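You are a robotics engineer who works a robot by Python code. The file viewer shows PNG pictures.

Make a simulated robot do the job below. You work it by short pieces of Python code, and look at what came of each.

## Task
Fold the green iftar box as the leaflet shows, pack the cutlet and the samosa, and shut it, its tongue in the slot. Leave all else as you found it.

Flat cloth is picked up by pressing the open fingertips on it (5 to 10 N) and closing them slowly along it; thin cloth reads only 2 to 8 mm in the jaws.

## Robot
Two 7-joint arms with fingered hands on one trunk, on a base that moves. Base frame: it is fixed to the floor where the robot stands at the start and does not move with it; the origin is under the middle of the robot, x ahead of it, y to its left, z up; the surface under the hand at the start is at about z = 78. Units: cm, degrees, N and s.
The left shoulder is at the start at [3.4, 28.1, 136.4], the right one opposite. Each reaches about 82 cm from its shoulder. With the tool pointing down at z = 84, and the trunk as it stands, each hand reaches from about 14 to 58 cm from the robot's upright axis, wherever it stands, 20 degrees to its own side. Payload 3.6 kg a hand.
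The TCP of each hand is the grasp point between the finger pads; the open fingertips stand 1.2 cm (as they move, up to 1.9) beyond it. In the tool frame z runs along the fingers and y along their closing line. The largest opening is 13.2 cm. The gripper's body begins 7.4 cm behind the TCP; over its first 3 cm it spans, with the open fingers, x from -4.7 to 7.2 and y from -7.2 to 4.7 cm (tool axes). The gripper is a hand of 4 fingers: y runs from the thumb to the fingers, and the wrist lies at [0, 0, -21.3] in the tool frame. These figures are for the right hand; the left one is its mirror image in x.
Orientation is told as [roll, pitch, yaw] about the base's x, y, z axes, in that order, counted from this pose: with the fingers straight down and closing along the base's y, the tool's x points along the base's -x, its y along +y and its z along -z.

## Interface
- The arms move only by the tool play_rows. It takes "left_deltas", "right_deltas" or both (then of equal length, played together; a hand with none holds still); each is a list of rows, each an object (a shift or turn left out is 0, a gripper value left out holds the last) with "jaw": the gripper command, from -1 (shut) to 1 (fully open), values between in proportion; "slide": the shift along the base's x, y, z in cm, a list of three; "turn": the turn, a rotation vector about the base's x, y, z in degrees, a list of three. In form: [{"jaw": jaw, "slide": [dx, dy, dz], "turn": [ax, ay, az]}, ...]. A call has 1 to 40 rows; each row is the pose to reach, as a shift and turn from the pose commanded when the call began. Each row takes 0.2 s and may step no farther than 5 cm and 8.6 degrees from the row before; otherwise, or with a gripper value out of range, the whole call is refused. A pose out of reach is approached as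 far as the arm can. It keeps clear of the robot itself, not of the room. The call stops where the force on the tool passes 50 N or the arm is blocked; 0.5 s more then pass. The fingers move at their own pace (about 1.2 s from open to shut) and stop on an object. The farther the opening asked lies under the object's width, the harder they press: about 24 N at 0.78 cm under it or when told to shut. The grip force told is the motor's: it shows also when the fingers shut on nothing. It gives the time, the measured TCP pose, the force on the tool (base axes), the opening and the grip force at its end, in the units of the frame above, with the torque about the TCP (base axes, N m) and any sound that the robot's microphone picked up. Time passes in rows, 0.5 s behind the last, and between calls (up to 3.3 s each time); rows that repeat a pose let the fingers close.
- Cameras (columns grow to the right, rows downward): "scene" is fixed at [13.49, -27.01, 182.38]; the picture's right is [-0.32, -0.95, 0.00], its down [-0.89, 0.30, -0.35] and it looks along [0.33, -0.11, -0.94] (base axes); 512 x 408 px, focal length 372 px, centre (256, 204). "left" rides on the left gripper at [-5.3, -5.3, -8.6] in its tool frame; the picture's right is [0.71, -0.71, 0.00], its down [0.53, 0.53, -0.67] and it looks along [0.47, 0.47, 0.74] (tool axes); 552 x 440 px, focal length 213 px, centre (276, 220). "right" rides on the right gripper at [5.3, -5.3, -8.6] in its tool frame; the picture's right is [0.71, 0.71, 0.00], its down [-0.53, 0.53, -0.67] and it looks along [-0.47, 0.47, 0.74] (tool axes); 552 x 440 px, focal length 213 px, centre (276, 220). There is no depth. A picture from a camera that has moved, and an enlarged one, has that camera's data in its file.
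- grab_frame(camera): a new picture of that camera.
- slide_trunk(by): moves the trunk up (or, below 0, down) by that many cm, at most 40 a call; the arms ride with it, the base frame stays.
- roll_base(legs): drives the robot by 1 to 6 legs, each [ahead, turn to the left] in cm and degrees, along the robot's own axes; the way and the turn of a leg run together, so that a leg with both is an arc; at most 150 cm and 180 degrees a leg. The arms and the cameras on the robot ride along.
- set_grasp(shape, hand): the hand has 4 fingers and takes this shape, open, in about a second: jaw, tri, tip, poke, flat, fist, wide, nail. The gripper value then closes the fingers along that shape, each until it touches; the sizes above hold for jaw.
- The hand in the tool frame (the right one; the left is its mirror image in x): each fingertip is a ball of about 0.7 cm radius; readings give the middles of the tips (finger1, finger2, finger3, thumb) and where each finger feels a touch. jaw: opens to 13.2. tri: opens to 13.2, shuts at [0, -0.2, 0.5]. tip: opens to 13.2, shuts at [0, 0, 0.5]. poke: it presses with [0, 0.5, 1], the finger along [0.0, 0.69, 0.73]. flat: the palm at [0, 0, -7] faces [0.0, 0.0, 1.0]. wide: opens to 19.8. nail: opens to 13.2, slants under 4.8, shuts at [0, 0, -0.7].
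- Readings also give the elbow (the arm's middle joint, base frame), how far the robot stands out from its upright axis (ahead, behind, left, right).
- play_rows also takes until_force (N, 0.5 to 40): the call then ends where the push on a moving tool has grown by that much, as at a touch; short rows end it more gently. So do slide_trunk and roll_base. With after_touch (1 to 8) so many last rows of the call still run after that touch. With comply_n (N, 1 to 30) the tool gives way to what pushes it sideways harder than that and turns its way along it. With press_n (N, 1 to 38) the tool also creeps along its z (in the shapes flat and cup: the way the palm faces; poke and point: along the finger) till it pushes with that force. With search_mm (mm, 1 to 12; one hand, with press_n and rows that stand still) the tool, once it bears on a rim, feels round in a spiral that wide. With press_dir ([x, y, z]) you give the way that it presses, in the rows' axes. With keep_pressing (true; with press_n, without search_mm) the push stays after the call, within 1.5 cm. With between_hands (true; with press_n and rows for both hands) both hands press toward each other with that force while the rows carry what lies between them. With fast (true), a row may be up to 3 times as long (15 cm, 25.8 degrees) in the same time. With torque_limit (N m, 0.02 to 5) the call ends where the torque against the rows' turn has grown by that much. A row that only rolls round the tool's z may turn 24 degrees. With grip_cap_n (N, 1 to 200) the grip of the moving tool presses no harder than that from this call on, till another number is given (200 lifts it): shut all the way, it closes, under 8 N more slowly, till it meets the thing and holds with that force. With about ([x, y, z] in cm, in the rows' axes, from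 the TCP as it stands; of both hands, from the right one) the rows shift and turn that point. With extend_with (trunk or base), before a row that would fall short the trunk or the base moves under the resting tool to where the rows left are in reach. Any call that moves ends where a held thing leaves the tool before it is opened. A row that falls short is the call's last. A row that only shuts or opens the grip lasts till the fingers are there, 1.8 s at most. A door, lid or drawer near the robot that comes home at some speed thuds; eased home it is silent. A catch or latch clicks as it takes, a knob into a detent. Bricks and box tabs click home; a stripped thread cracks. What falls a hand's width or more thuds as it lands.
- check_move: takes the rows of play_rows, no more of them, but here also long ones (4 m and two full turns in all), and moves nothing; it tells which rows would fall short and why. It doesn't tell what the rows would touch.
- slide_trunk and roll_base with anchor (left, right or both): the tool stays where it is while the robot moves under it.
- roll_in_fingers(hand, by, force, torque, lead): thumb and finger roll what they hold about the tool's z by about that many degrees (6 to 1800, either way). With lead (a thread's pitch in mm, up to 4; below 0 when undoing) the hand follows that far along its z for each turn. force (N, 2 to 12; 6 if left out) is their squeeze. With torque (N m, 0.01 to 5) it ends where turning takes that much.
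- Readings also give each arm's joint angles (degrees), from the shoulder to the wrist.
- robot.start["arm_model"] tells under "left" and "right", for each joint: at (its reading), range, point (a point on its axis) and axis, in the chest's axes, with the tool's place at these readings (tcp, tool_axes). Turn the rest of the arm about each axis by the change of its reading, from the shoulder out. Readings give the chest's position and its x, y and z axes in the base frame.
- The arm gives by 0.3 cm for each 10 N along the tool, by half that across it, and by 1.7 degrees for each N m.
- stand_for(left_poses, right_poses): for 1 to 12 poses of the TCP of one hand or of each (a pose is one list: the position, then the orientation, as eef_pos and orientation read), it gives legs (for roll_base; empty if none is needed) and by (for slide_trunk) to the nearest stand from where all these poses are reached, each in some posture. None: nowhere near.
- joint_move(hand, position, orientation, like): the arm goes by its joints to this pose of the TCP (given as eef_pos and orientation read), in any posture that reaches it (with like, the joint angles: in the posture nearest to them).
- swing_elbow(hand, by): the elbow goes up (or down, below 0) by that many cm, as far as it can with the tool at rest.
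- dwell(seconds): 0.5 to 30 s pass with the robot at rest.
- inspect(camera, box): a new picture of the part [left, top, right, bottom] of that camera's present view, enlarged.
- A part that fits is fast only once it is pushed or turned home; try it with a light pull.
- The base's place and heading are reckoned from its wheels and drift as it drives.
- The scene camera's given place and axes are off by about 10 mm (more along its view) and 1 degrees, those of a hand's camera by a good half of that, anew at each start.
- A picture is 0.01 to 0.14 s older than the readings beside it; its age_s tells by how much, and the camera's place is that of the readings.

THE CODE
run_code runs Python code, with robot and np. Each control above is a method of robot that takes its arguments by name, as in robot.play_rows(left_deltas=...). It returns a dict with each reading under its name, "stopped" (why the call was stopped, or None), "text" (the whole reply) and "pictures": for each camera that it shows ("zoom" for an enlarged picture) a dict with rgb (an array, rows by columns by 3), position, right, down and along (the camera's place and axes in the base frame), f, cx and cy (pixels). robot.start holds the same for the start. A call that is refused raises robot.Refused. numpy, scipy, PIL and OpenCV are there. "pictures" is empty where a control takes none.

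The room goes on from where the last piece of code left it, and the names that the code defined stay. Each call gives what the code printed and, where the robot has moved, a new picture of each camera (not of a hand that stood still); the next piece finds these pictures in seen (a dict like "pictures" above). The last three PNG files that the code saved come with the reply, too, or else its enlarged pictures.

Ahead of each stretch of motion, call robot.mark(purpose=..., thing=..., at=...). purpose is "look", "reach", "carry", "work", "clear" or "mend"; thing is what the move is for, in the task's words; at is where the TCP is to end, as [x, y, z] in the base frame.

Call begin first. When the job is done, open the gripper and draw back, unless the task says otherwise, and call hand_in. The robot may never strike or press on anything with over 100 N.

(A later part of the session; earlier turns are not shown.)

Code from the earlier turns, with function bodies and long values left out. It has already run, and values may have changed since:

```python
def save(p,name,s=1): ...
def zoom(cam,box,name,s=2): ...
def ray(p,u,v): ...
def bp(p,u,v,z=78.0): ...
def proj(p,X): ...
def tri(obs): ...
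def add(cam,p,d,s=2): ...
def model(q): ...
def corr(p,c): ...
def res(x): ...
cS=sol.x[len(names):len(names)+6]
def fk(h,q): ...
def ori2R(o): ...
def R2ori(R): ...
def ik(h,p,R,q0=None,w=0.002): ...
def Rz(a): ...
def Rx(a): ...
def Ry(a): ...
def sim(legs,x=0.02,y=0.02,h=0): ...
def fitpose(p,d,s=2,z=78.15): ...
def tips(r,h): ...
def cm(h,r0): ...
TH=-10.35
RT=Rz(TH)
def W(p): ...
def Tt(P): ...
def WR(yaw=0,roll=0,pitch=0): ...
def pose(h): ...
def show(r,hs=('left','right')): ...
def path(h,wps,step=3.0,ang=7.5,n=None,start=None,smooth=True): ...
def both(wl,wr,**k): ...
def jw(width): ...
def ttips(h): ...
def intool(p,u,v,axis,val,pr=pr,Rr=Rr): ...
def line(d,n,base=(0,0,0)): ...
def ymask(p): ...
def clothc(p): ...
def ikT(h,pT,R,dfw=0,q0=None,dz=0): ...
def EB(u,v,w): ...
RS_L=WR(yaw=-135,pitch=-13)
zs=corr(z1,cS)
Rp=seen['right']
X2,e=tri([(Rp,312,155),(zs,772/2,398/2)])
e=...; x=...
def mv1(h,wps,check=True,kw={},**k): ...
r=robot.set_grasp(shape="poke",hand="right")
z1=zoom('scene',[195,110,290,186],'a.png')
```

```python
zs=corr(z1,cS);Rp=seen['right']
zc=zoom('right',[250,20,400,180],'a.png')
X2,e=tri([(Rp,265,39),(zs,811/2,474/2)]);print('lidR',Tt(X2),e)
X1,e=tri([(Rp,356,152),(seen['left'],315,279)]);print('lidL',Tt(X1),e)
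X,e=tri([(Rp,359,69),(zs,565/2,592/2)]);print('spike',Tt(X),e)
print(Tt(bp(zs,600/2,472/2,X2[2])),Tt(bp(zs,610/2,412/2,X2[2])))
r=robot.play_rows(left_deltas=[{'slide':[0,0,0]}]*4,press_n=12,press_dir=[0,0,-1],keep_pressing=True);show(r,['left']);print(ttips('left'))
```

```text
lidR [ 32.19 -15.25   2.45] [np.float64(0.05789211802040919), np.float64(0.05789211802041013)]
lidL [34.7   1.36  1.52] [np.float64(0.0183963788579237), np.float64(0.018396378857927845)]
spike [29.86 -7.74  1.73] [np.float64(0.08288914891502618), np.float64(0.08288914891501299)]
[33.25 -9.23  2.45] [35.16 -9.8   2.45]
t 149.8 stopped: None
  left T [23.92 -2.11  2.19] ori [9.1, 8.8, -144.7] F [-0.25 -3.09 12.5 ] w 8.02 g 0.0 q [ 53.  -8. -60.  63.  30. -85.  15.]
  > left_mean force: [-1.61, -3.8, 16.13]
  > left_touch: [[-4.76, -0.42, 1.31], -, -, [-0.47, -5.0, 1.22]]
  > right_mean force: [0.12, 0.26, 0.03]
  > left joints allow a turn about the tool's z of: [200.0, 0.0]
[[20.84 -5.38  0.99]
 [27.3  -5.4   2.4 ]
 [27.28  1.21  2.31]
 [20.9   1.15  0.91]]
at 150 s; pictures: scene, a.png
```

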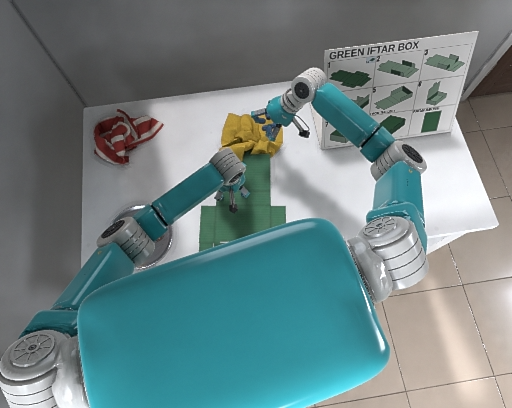

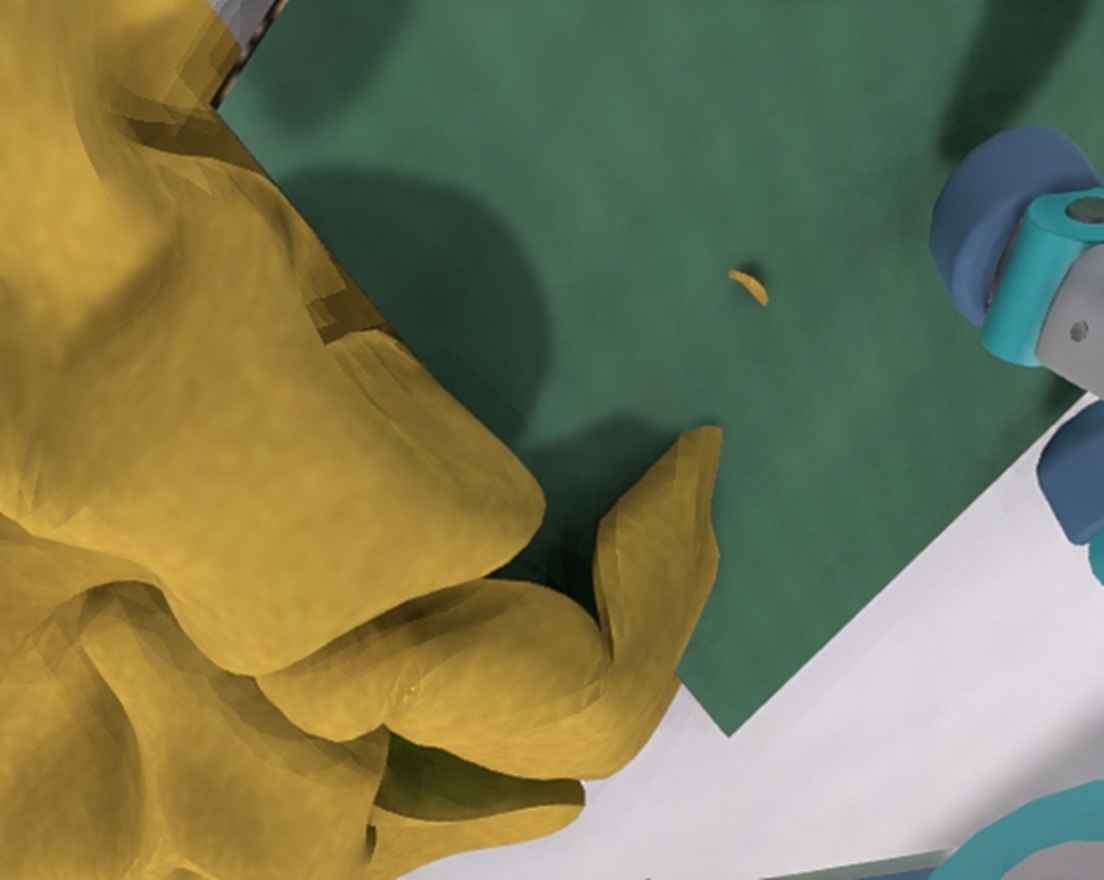

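```python
E0=np.array([33.45,-7.1,0]);RB=Rz(-8.3)
TIP=np.array([0,0.3,0.47])
def tcp(tipW,R): return np.array(tipW)-R@TIP
RP=Rz(-8)@WR(yaw=45,roll=12,pitch=-3)
robot.mark(purpose="mend",thing="tongue, to free the cloth",at=tcp(EB(1.7,-0.3,1.25),RP).round(1).tolist())
r=mv1('right',[(tcp(EB(4.4,-1.5,8),RP),RP),(tcp(EB(4.3,-0.3,4.5),RP),RP)],step=2)
r=mv1('right',[(tcp(EB(4.0,-0.3,1.5),RP),RP),(tcp(EB(3.2,-0.3,1.2),RP),RP),(tcp(EB(1.7,-0.3,1.2),RP),RP)],step=0.5,kw=dict(until_force=6))
print(ttips('right'))
z1=zoom('scene',[195,110,290,186],'a.png')
```

```text
t 152.7 stopped: None
  right T [37.57 -8.44  4.96] ori [6.4, -10.3, 26.2] F [-0.38 -0.17 -0.6 ] w 0.0 g 0.0 q [ 50.  33. -49.  74.  61. -78. -76.]
  > left_touch: [[-4.81, -0.41, 1.22], -, -, [-0.38, -5.05, 1.16]]
  > right joints allow a turn about the tool's z of: [290.0, -100.0]
t 155.6 stopped: stopped in row 11 (right hand): the force on the tool changed by as much as was asked; the commanded pose now lies on the row's line, as far along as the tool got
  right T [36.35 -8.05  1.76] ori [6.5, -10.8, 26.4] F [ 2.29 -0.29  1.4 ] w 0.0 g 0.0 q [ 47.  31. -50.  73.  59. -74. -76.]
  > left_touch: [[-4.99, -0.38, 1.13], -, -, [-0.35, -4.99, 1.18]]
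  > right joints allow a turn about the tool's z of: [290.0, -100.0]
  > stopped in row 11 (right hand): the force on the tool changed by as much as was asked; the commanded pose now lies on the row's line, as far along as the tool got
[[34.62 -9.71  4.04]
 [34.92 -7.03  4.6 ]
 [37.64 -7.53  4.72]
 [36.36 -7.83  1.23]]
at 156 s; pictures: scene, right, a.png
```

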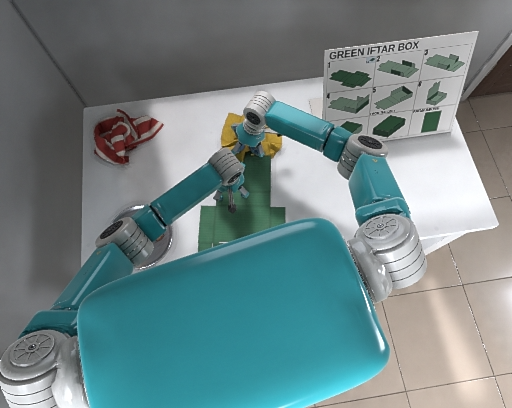

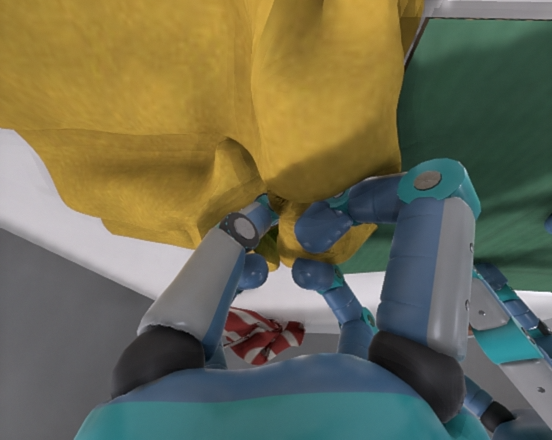

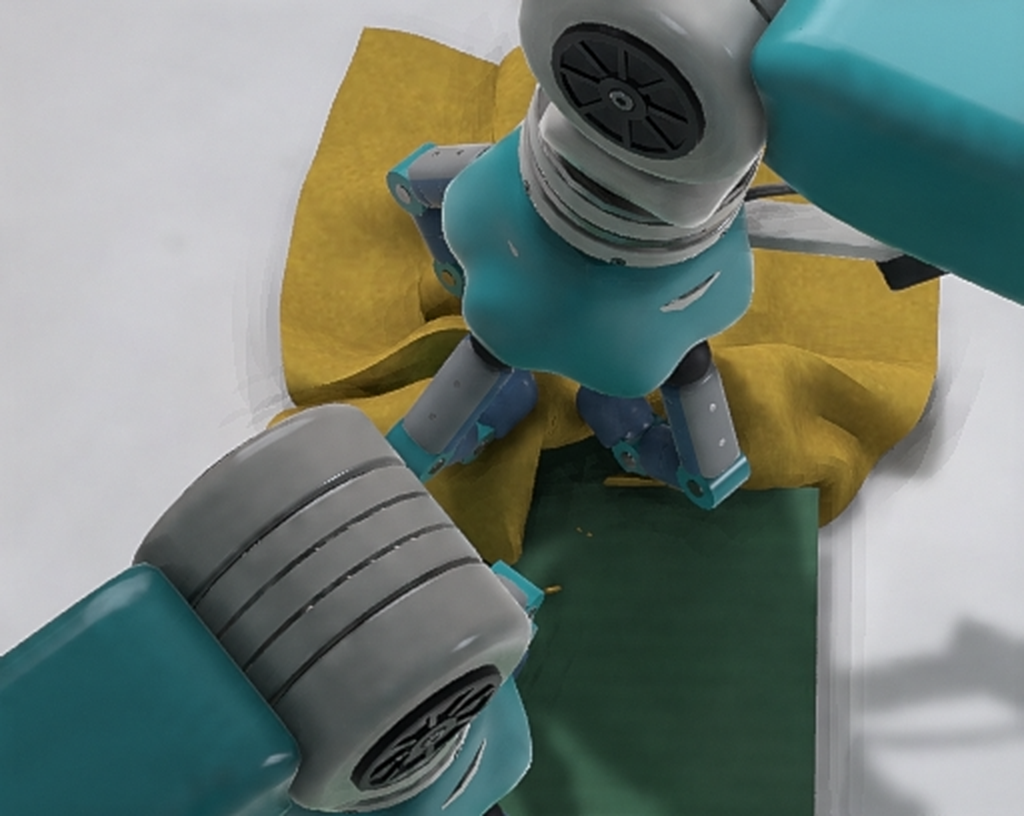

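```python
d=(RT@RB@[-1,0,0]).tolist()
r=robot.play_rows(right_deltas=[{'slide':[0,0,0]}]+line([0,0,2.0],6),press_n=4,press_dir=d);show(r);print(ttips('right'))
z1=zoom('scene',[195,110,290,186],'a.png')
z2=zoom('left',[150,200,350,340],'b.png')
```

```text
t 157.6 stopped: None
  left T [23.94 -1.91  2.28] ori [9.1, 8.5, -145.0] F [-1.66  0.2  12.6 ] w 8.08 g 0.0 q [ 53.  -8. -59.  63.  30. -85.  14.]
  right T [36.11 -8.02  3.58] ori [6.4, -10.8, 26.2] F [0.9  0.06 0.1 ] w 0.0 g 0.1 q [ 48.  33. -49.  76.  59. -76. -74.]
  > left_touch: [[-4.86, -0.34, 1.28], -, -, [-0.41, -5.01, 1.16]]
  > right joints allow a turn about the tool's z of: [280.0, -100.0]
[[34.36 -9.73  5.83]
 [34.68 -6.99  6.41]
 [37.4  -7.5   6.54]
 [36.12 -7.8   3.05]]
at 158 s; pictures: scene, right, a.png, b.png
```

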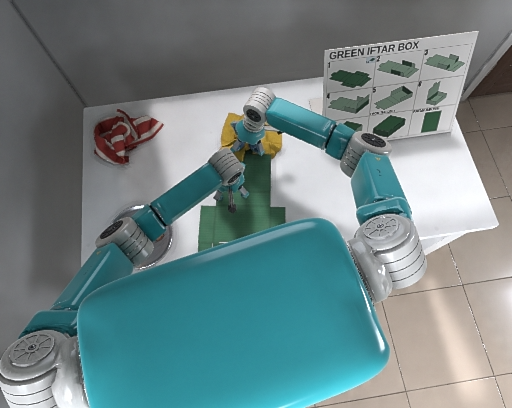

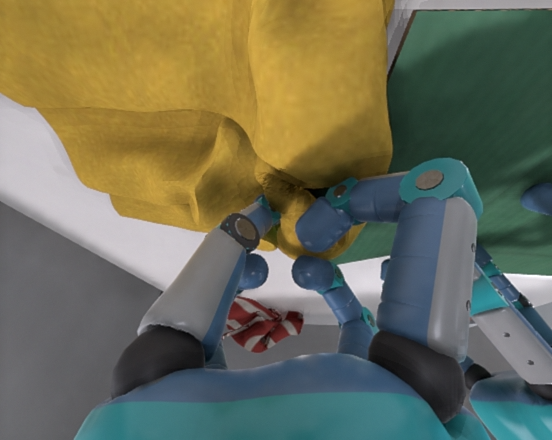

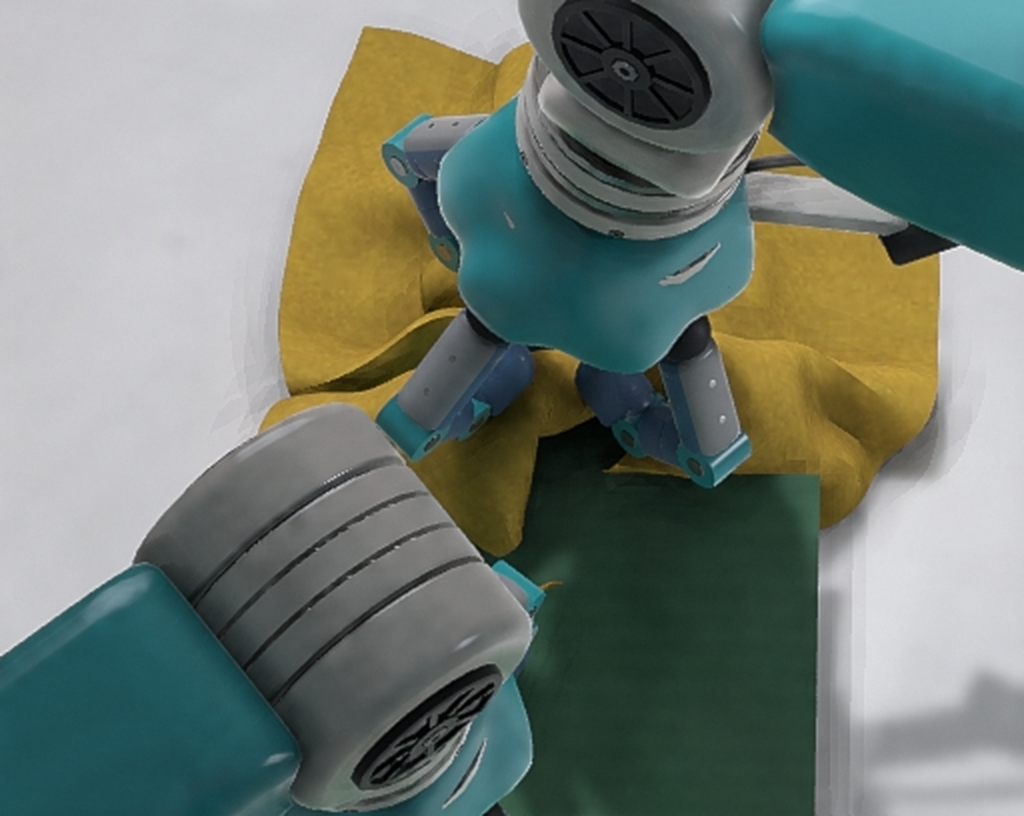

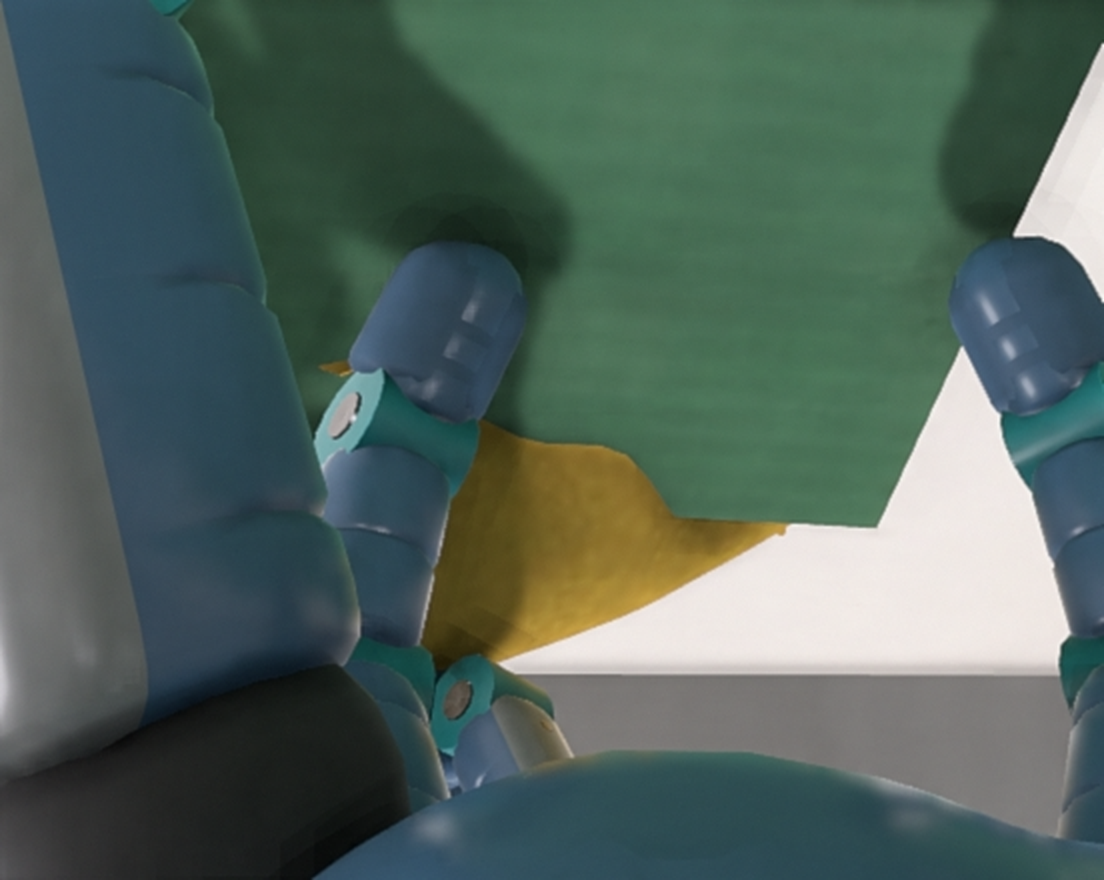

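```python
robot.mark(purpose="mend",thing="yellow cloth caught on the tongue",at=EB(10,1.5,1.6).round(1).tolist())
RP2=Rz(-8)@WR(yaw=45,roll=12,pitch=-14)
r=mv1('right',[(tcp(EB(4.0,0.6,3.6),RP),RP),(tcp(EB(4.6,1.5,2.6),RP2),RP2),(tcp(EB(4.6,1.5,1.6),RP2),RP2)],step=0.8,ang=4)
dd=RB@[5.6,0,0]
rows=[{'slide':[0,0,0]}]*4+line(dd,8)
print(robot.check_move(right_deltas=rows)['text'].split('\n')[0])
r=robot.play_rows(right_deltas=rows,press_n=4,press_dir=[0,0,-1]);show(r);print(ttips('right'))
z1=zoom('scene',[195,100,290,176],'a.png')
```

```text
t 159.4 stopped: None
  right T [38.36 -6.61  1.99] ori [-1.8, -18.3, 28.9] F [-0.14  0.79  0.6 ] w 0.0 g 0.0 q [ 47.  31. -53.  76.  48. -69. -71.]
  > left_touch: [[-4.76, -0.45, 1.35], -, -, [-0.39, -5.09, 1.18]]
  > right joints allow a turn about the tool's z of: [250.0, -110.0]
every row is in reach
t 162.3 stopped: None
  left T [23.96 -1.91  2.25] ori [9.4, 8.5, -144.8] F [-1.35 -0.96 11.4 ] w 7.97 g 0.2 q [ 53.  -8. -60.  63.  30. -85.  14.]
  right T [43.83 -7.33  1.19] ori [-1.8, -18.3, 28.7] F [-0.69  0.99  4.  ] w 0.0 g 0.2 q [ 53.  26. -52.  56.  53. -63. -83.]
  > left_touch: [[-4.85, -0.37, 1.31], -, -, [-0.41, -5.13, 1.22]]
  > right_touch: [-, -, -, [0.45, 0.19, 1.26]]
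  > right joints allow a turn about the tool's z of: [290.0, -90.0]
[[41.69 -8.99  3.12]
 [41.88 -6.24  3.67]
 [44.53 -6.72  4.32]
 [43.88 -7.22  0.79]]
at 163 s; pictures: scene, right, a.png
```

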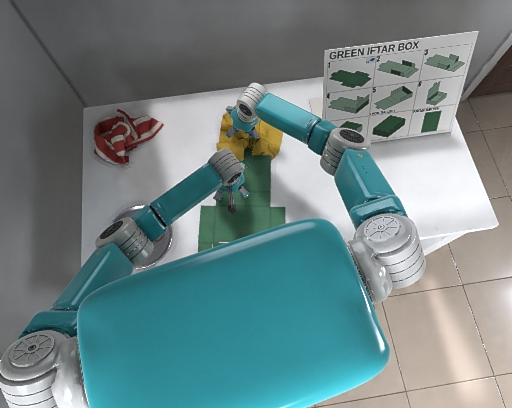

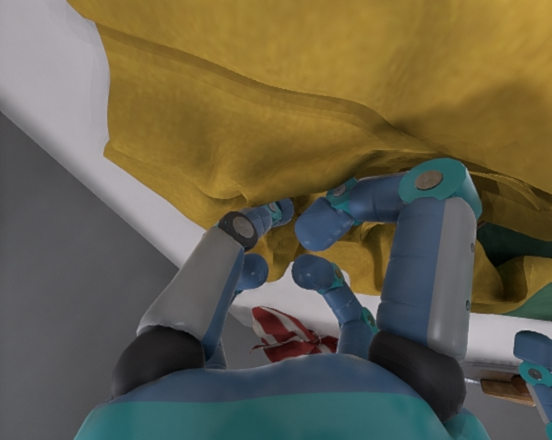

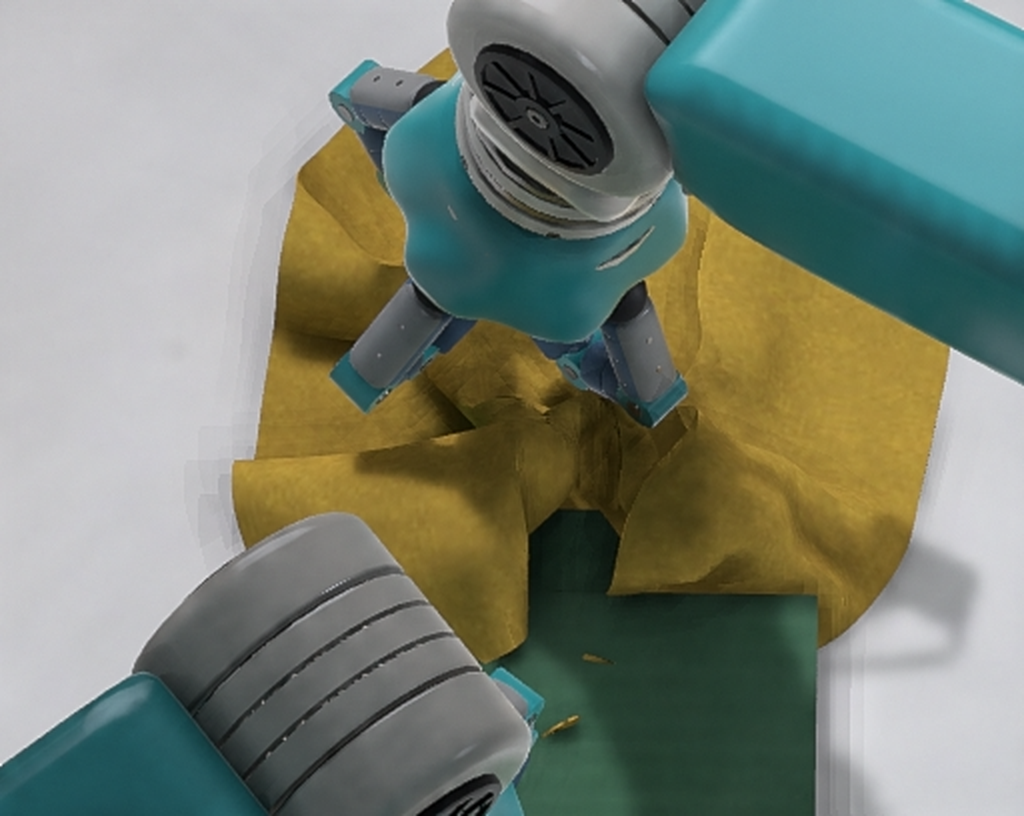

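```python
zs=corr(z1,cS);Rp=seen['right']
zc=zoom('right',[440,180,552,320],'a.png')
z2=zoom('scene',[205,115,290,183],'b.png')
g=robot.grab_frame(camera='left');Lp=g['pictures']['left'];save(Lp,'c.png',2)
for w in (1,1.5,2): print(w,Tt(bp(zs,817/2,596/2,78+w)),Tt(bp(zs,560/2,510/2,78+w)),Tt(bp(zs,603/2,511/2,78+w)),Tt(bp(zs,607/2,594/2,78+w)))
```

```text
1 [ 32.52 -15.5    1.  ] [36.52 -8.5   1.  ] [36.29 -9.75  1.  ] [33.54 -9.45  1.  ]
1.5 [ 32.26 -15.43   1.5 ] [36.23 -8.47  1.5 ] [36.   -9.71  1.5 ] [33.27 -9.42  1.5 ]
2 [ 31.99 -15.37   2.  ] [35.94 -8.44  2.  ] [35.72 -9.68  2.  ] [32.99 -9.38  2.  ]
at 163 s; pictures: a.png, b.png, c.png
```

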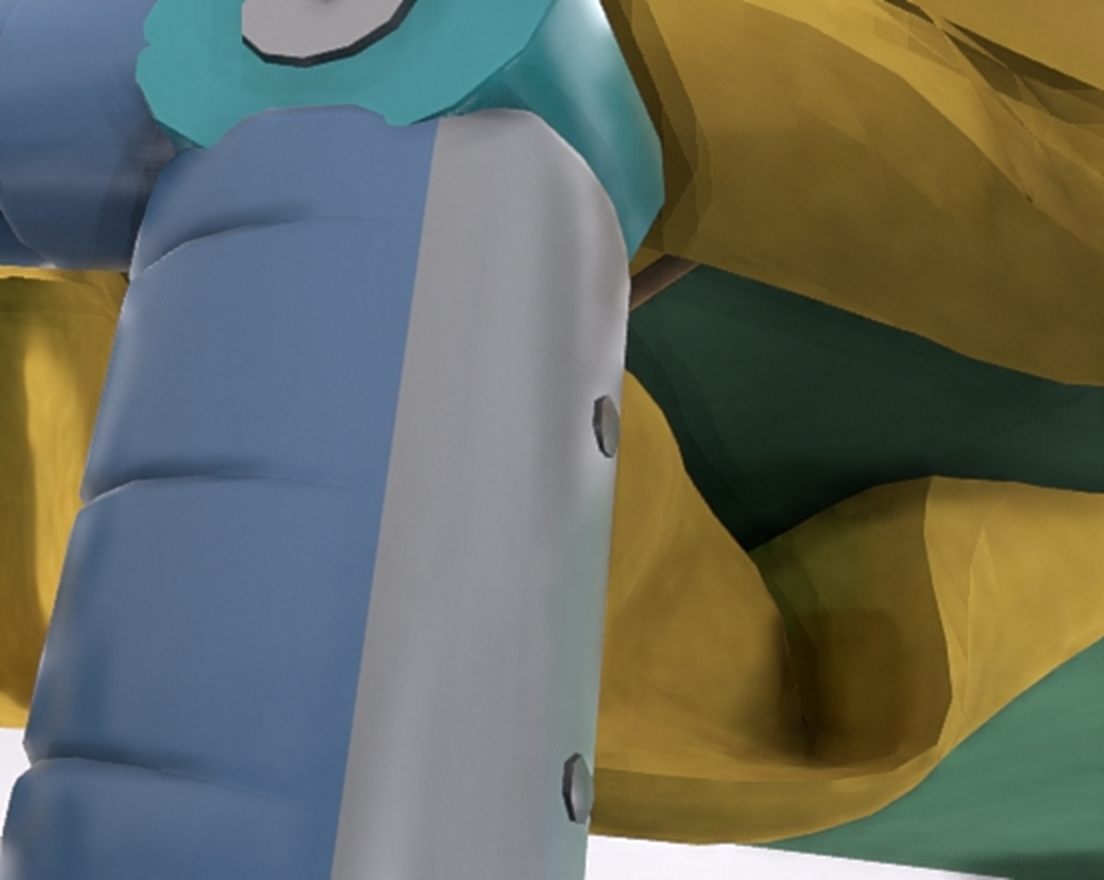

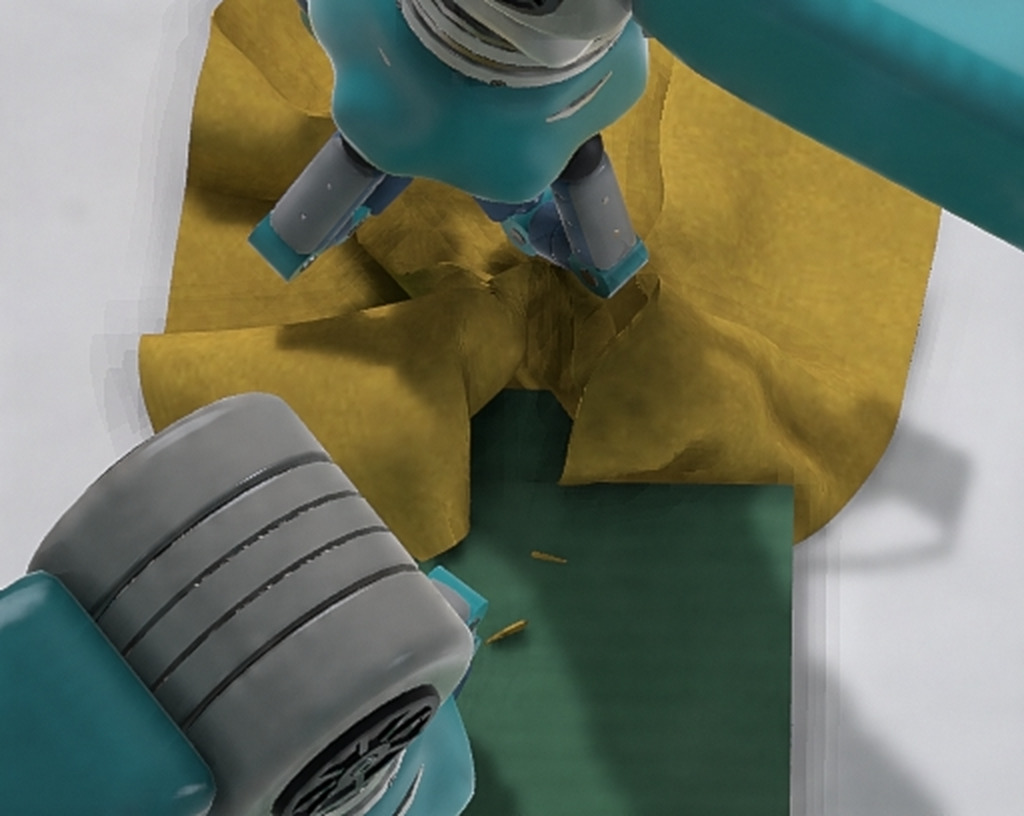

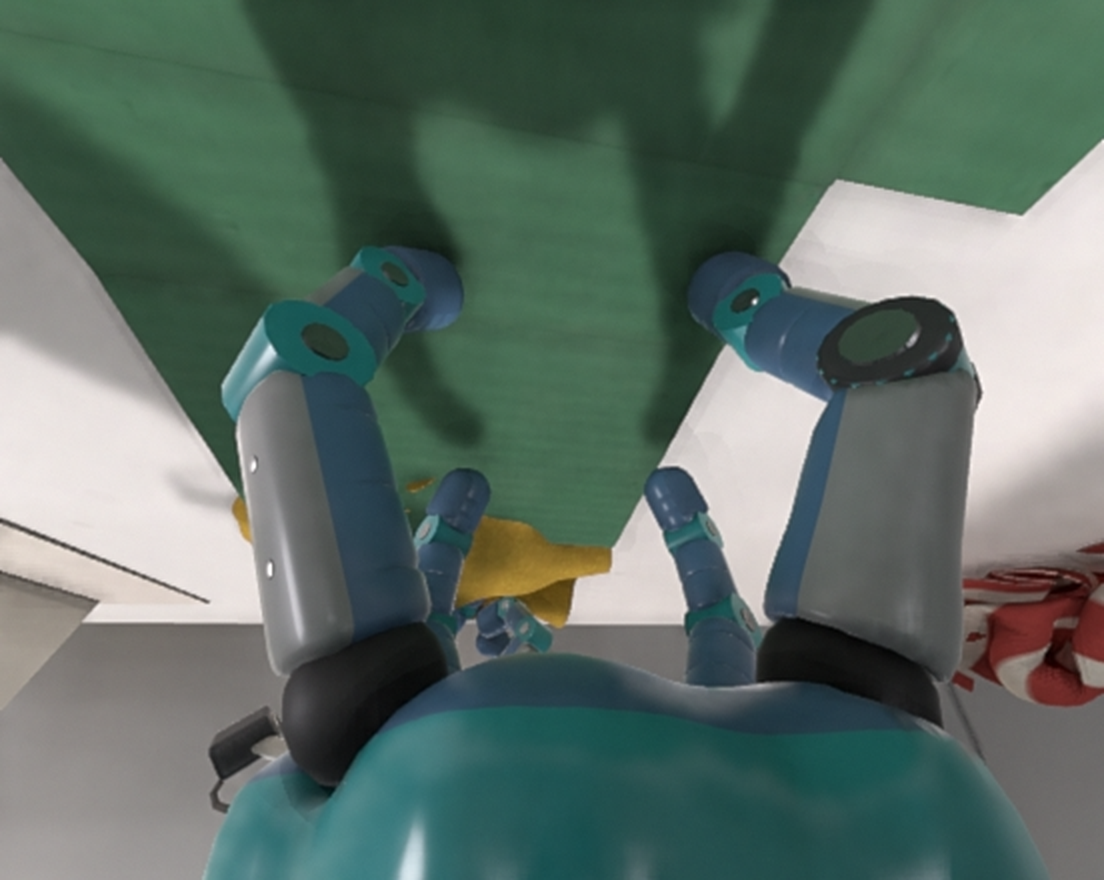

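```python
E0=np.array([33.6,-7.3,0])
RP3=Rz(-8)@WR(yaw=80,roll=5,pitch=4)
robot.mark(purpose="mend",thing="tongue, to free the cloth",at=tcp(EB(1.6,-1.2,0.9),RP3).round(1).tolist())
r=mv1('right',[(tcp(EB(9,0.8,3.6),RP2),RP2),(tcp(EB(5.0,-1.3,3.0),RP3),RP3),(tcp(EB(4.3,-1.3,1.2),RP3),RP3)],step=1.2,ang=6)
r=mv1('right',[(tcp(EB(3.8,-1.3,0.88),RP3),RP3),(tcp(EB(1.7,-1.2,0.88),RP3),RP3)],step=0.35,kw=dict(until_force=6))
print(ttips('right'))
z1=zoom('scene',[195,110,290,186],'a.png')
```

```text
t 165.2 stopped: None
  right T [37.98 -9.36  1.33] ori [4.8, -4.1, 61.4] F [-0.84  0.15  0.1 ] w 0.0 g 0.1 q [  56.   27.  -55.   56.   67.  -79. -118.]
  > left_touch: [[-4.78, -0.37, 1.25], -, -, [-0.42, -5.05, 1.14]]
  > right joints allow a turn about the tool's z of: [320.0, -50.0]
t 167.4 stopped: None
  right T [35.41 -8.95  1.33] ori [4.7, -4.2, 61.4] F [2.41 0.14 1.7 ] w 0.0 g 0.0 q [  53.   30.  -56.   65.   66.  -80. -112.]
  > left_touch: [[-4.86, -0.35, 1.24], -, -, [-0.36, -5.03, 1.13]]
  > right joints allow a turn about the tool's z of: [320.0, -60.0]
[[ 34.97 -11.07   3.85]
 [ 33.67  -8.59   4.16]
 [ 36.19  -7.45   4.13]
 [ 35.43  -8.86   0.73]]
at 167 s; pictures: scene, right, a.png
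```

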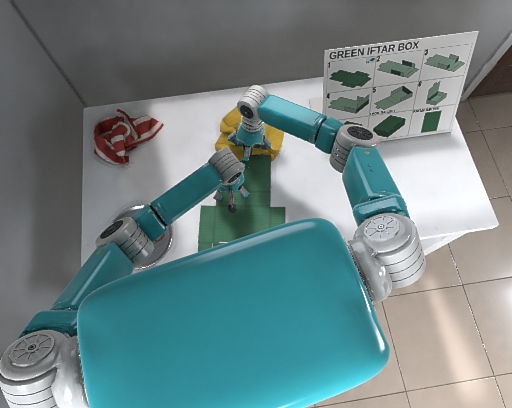

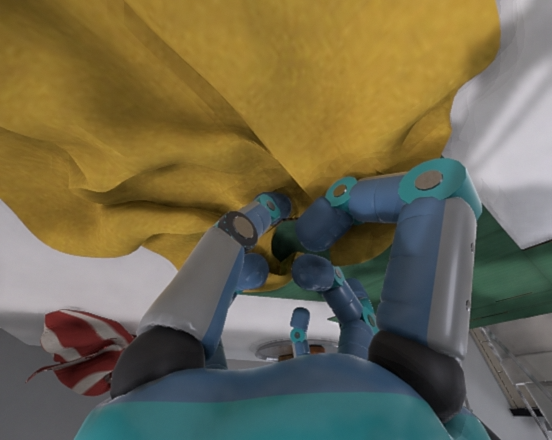

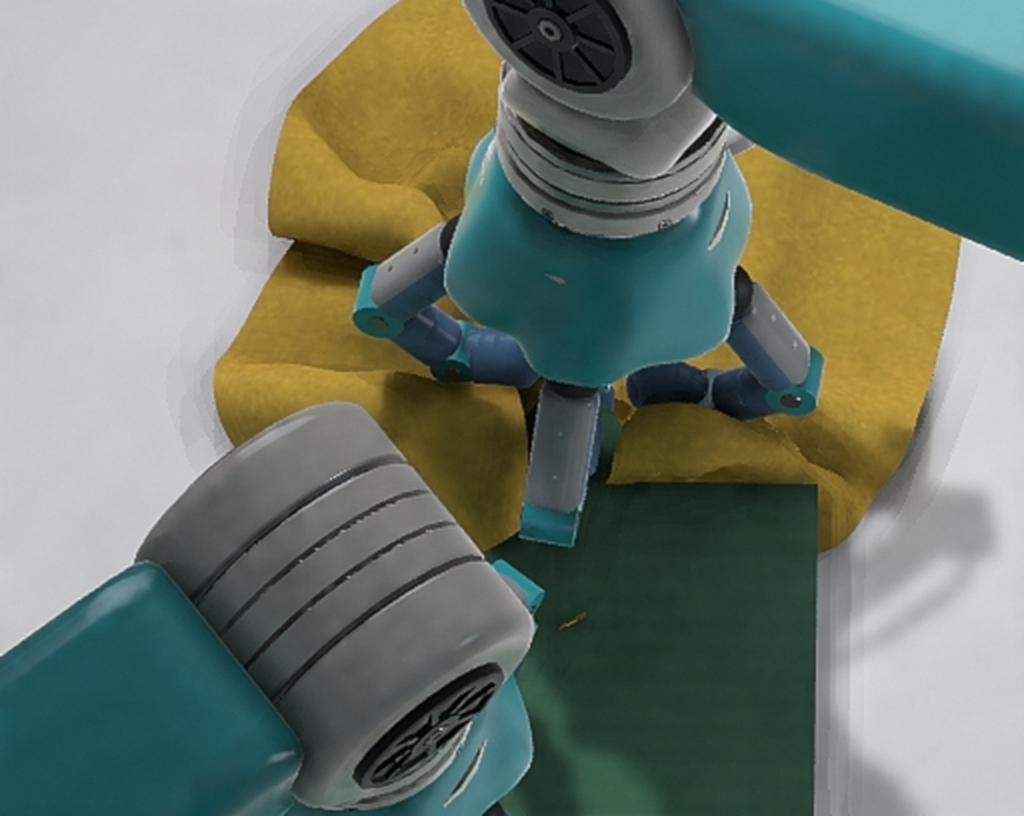

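```python
robot.mark(purpose="work",thing="tongue",at=tcp(EB(-0.3,-1.0,4.6),RP3).round(1).tolist())
r=mv1('right',[(tcp(EB(1.7,-1.1,2.2),RP3),RP3),(tcp(EB(1.4,-1.0,3.3),RP3),RP3),(tcp(EB(0.6,-1.0,4.2),RP3),RP3),(tcp(EB(-0.3,-1.0,4.5),RP3),RP3)],step=0.35,kw=dict(until_force=8))
show(r,['left']);print(ttips('right'))
z1=zoom('scene',[195,110,290,186],'a.png')
z2=zoom('left',[130,200,350,340],'b.png')
z3=zoom('right',[230,170,420,320],'c.png')
```

```text
t 170.7 stopped: None
  right T [33.84 -8.62  4.98] ori [4.5, -4.1, 61.4] F [ 6.41 -1.68 -2.  ] w 0.0 g 0.0 q [  53.   33.  -54.   75.   66.  -85. -106.]
  > left_touch: [-, [0.25, 4.65, 1.19], -, [-0.37, -5.1, 1.25]]
  > right joints allow a turn about the tool's z of: [320.0, -70.0]
t 170.7 stopped: None
  left T [24.2  -1.9   2.26] ori [9.8, 9.1, -145.3] F [-3.48  0.69 14.3 ] w 8.1 g 0.1 q [ 52.  -8. -60.  64.  30. -85.  15.]
  > left_touch: [-, [0.25, 4.65, 1.19], -, [-0.37, -5.1, 1.25]]
  > right joints allow a turn about the tool's z of: [320.0, -70.0]
[[ 33.39 -10.73   7.5 ]
 [ 32.09  -8.25   7.8 ]
 [ 34.61  -7.11   7.77]
 [ 34.19  -8.7    4.27]]
at 171 s; pictures: scene, right, a.png, b.png, c.png
```

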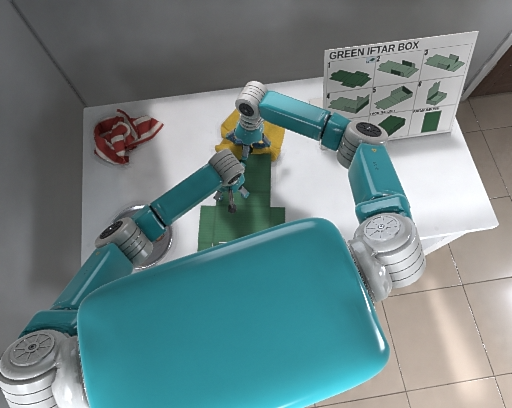

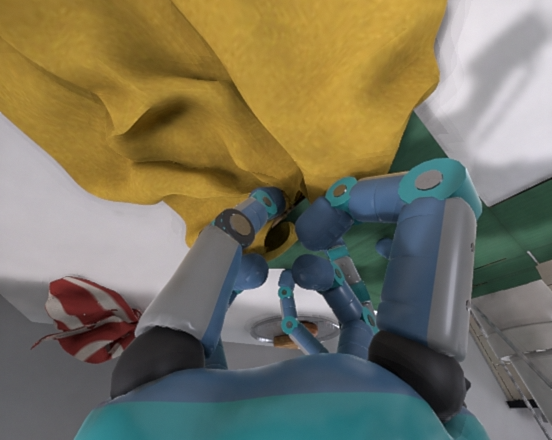

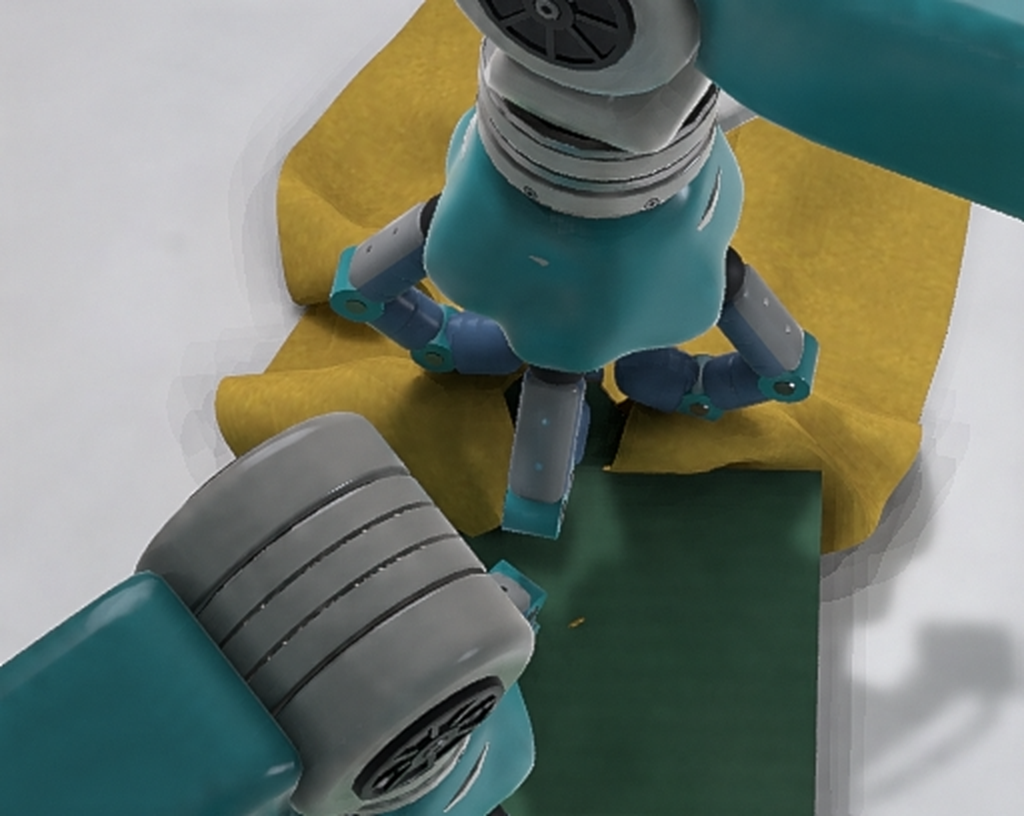

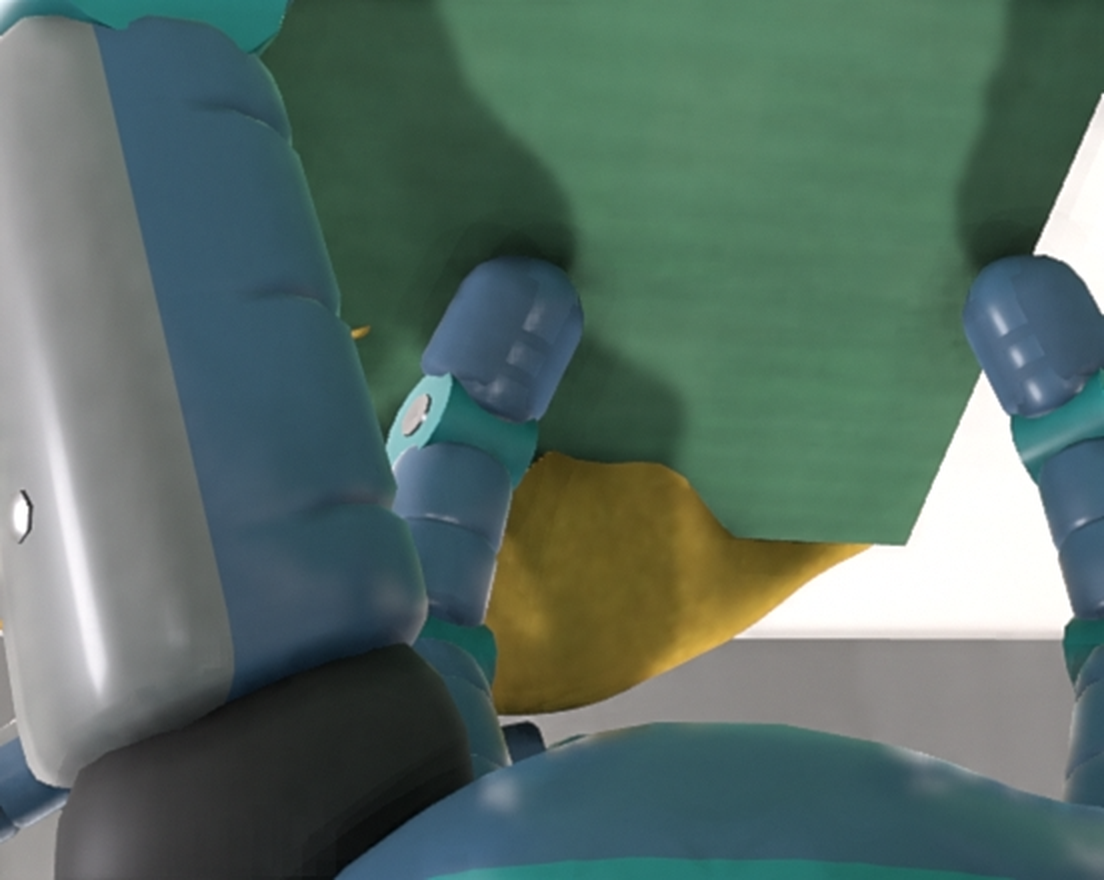

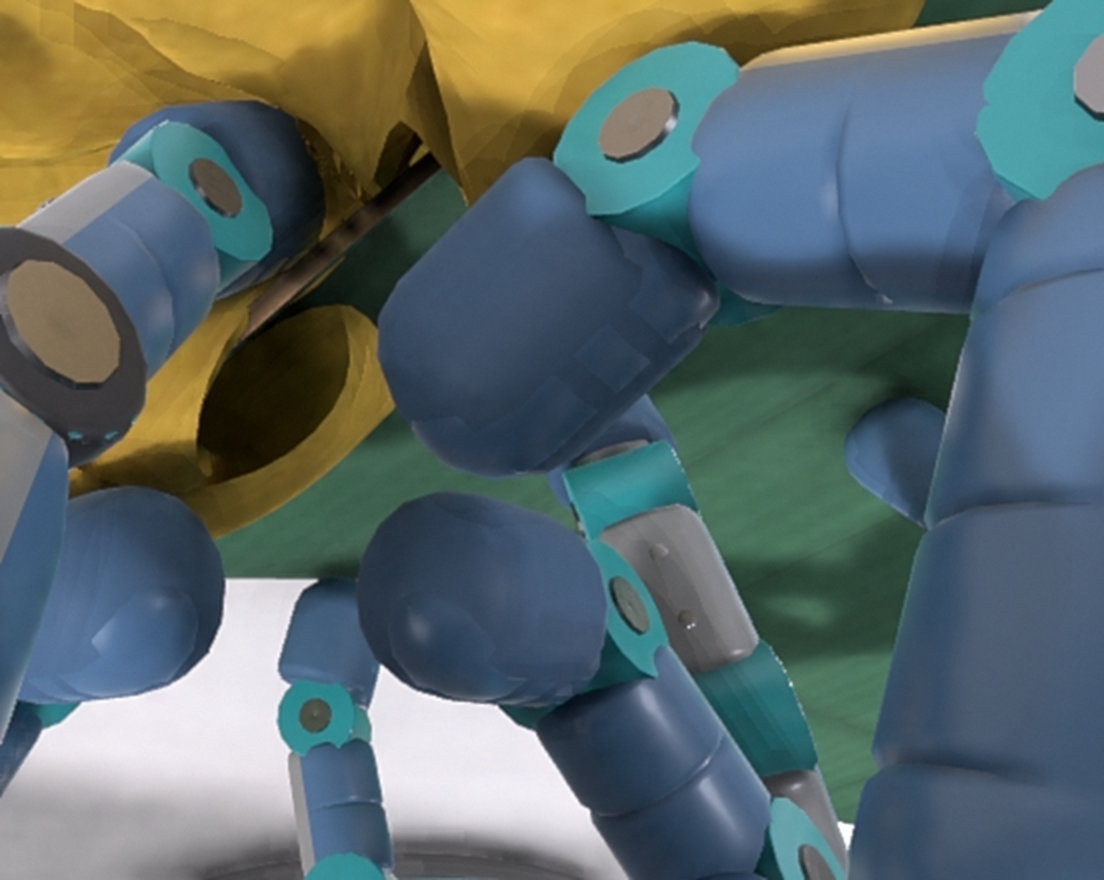

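```python
r=robot.play_rows(left_deltas=[{'slide':[0,0,0]}]*3,press_n=22,press_dir=[0,0,-1],keep_pressing=True)
r=robot.play_rows(right_deltas=path('right',[(pose('right')[0]+RT@RB@[-0.3,0,0.6],None),(pose('right')[0]+RT@RB@[-1.2,0,0.7],None)],step=0.3),until_force=6);show(r);print(ttips('right'))
z1=zoom('scene',[195,110,290,186],'a.png')
z3=zoom('right',[230,170,420,320],'c.png')
```

```text
t 174.4 stopped: None
  left T [23.98 -1.85  2.16] ori [8.6, 8.5, -145.1] F [-1.8  1.5 21.4] w 7.96 g 0.0 q [ 53.  -8. -59.  62.  31. -85.  14.]
  right T [32.47 -8.33  5.63] ori [5.1, -4.4, 61.0] F [-0.29  0.46 -0.1 ] w 0.0 g 0.0 q [  52.   34.  -54.   80.   67.  -86. -103.]
  > left_touch: [[-4.8, -0.34, 1.23], -, -, [-0.46, -5.03, 1.13]]
  > right joints allow a turn about the tool's z of: [310.0, -70.0]
[[ 32.03 -10.46   8.14]
 [ 30.75  -7.98   8.47]
 [ 33.27  -6.85   8.43]
 [ 32.41  -8.3    5.16]]
at 174 s; pictures: scene, right, a.png, c.png
```

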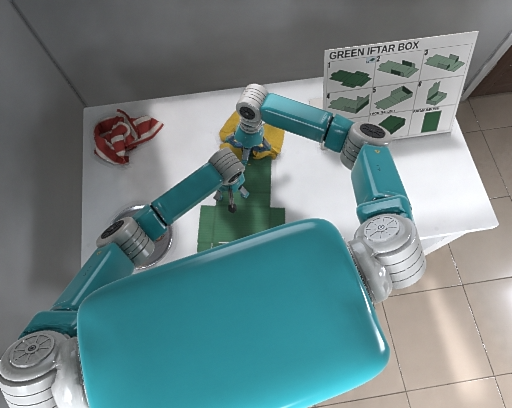

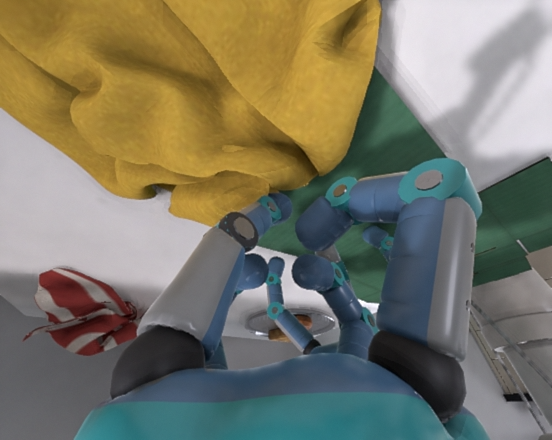

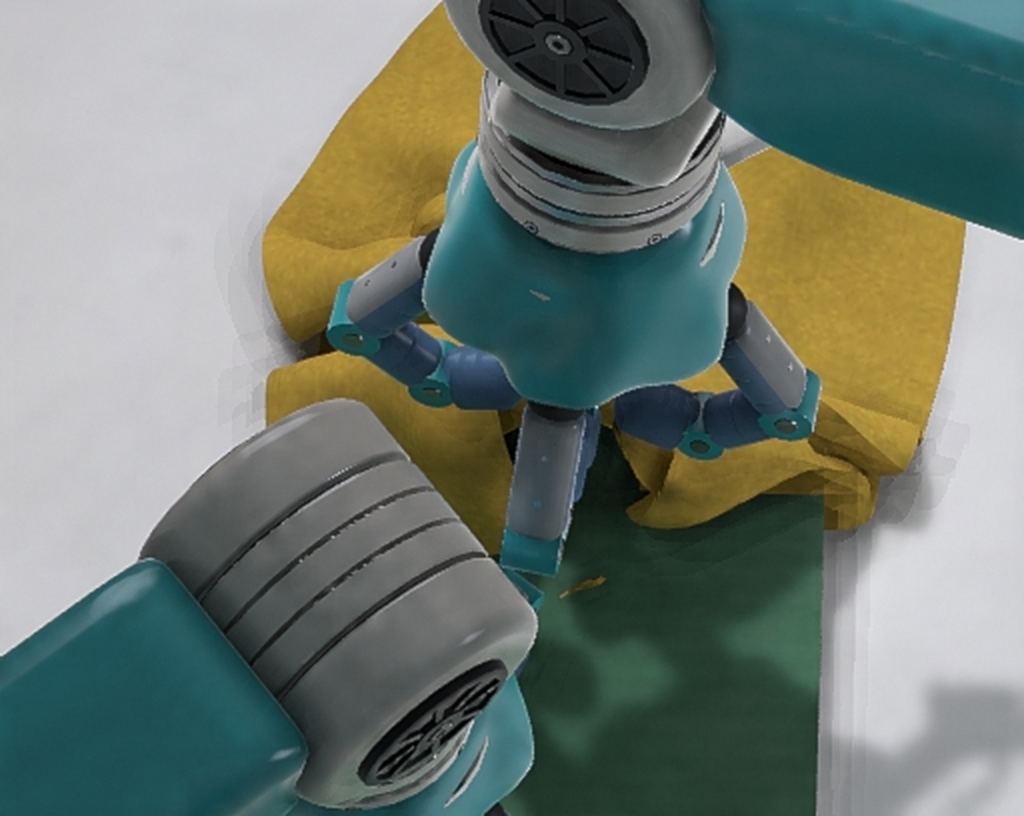

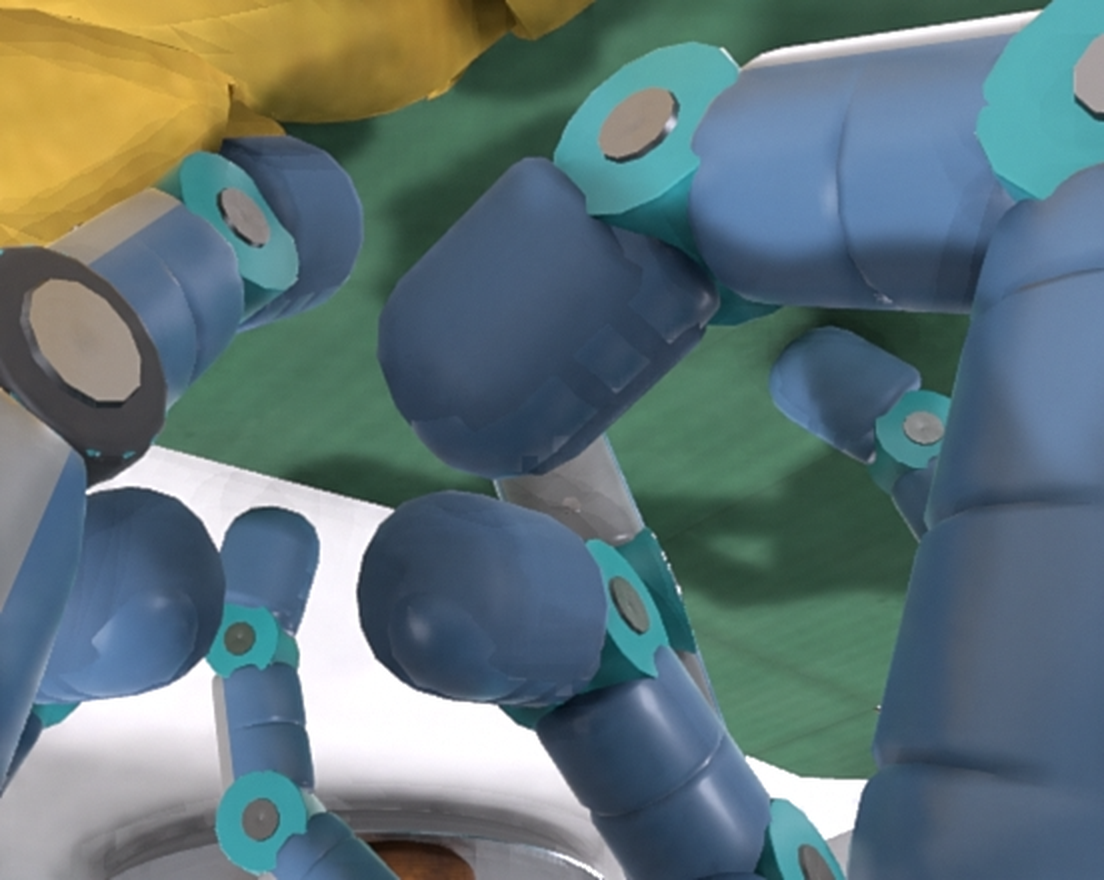

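```python
robot.mark(purpose="mend",thing="yellow cloth",at=W([37,-16,10]).round(1).tolist())
r=mv1('right',[(W([33.5,-9.5,9]),Rz(-8)@WR(yaw=70,roll=6,pitch=2)),(W([36.5,-16,10]),WR(yaw=40,roll=6,pitch=-3))],step=1.8)
r=robot.set_grasp(shape="jaw",hand="right");show(r,['right'])
z1=zoom('scene',[195,110,290,186],'a.png')
z3=zoom('right',[200,130,420,320],'c.png')
```

```text
t 176.3 stopped: None
  right T [ 36.39 -15.94  10.06] ori [2.3, -6.3, 29.6] F [-0.56  1.42  0.8 ] w 0.0 g 0.0 q [ 49.  44. -46.  86.  65. -87. -78.]
  > left_touch: [[-4.74, -0.36, 1.36], -, -, [-0.46, -5.02, 1.21]]
  > right joints allow a turn about the tool's z of: [280.0, -90.0]
t 177.2 stopped: None
  right T [ 36.37 -15.92  10.05] ori [2.3, -6.2, 29.6] F [-0.38 -0.68 -0.2 ] w 12.98 g 0.0 q [ 49.  44. -46.  86.  65. -87. -78.]
  > left_touch: [[-4.82, -0.36, 1.29], -, -, [-0.47, -5.01, 1.21]]
at 177 s; pictures: scene, right, a.png, c.png
```

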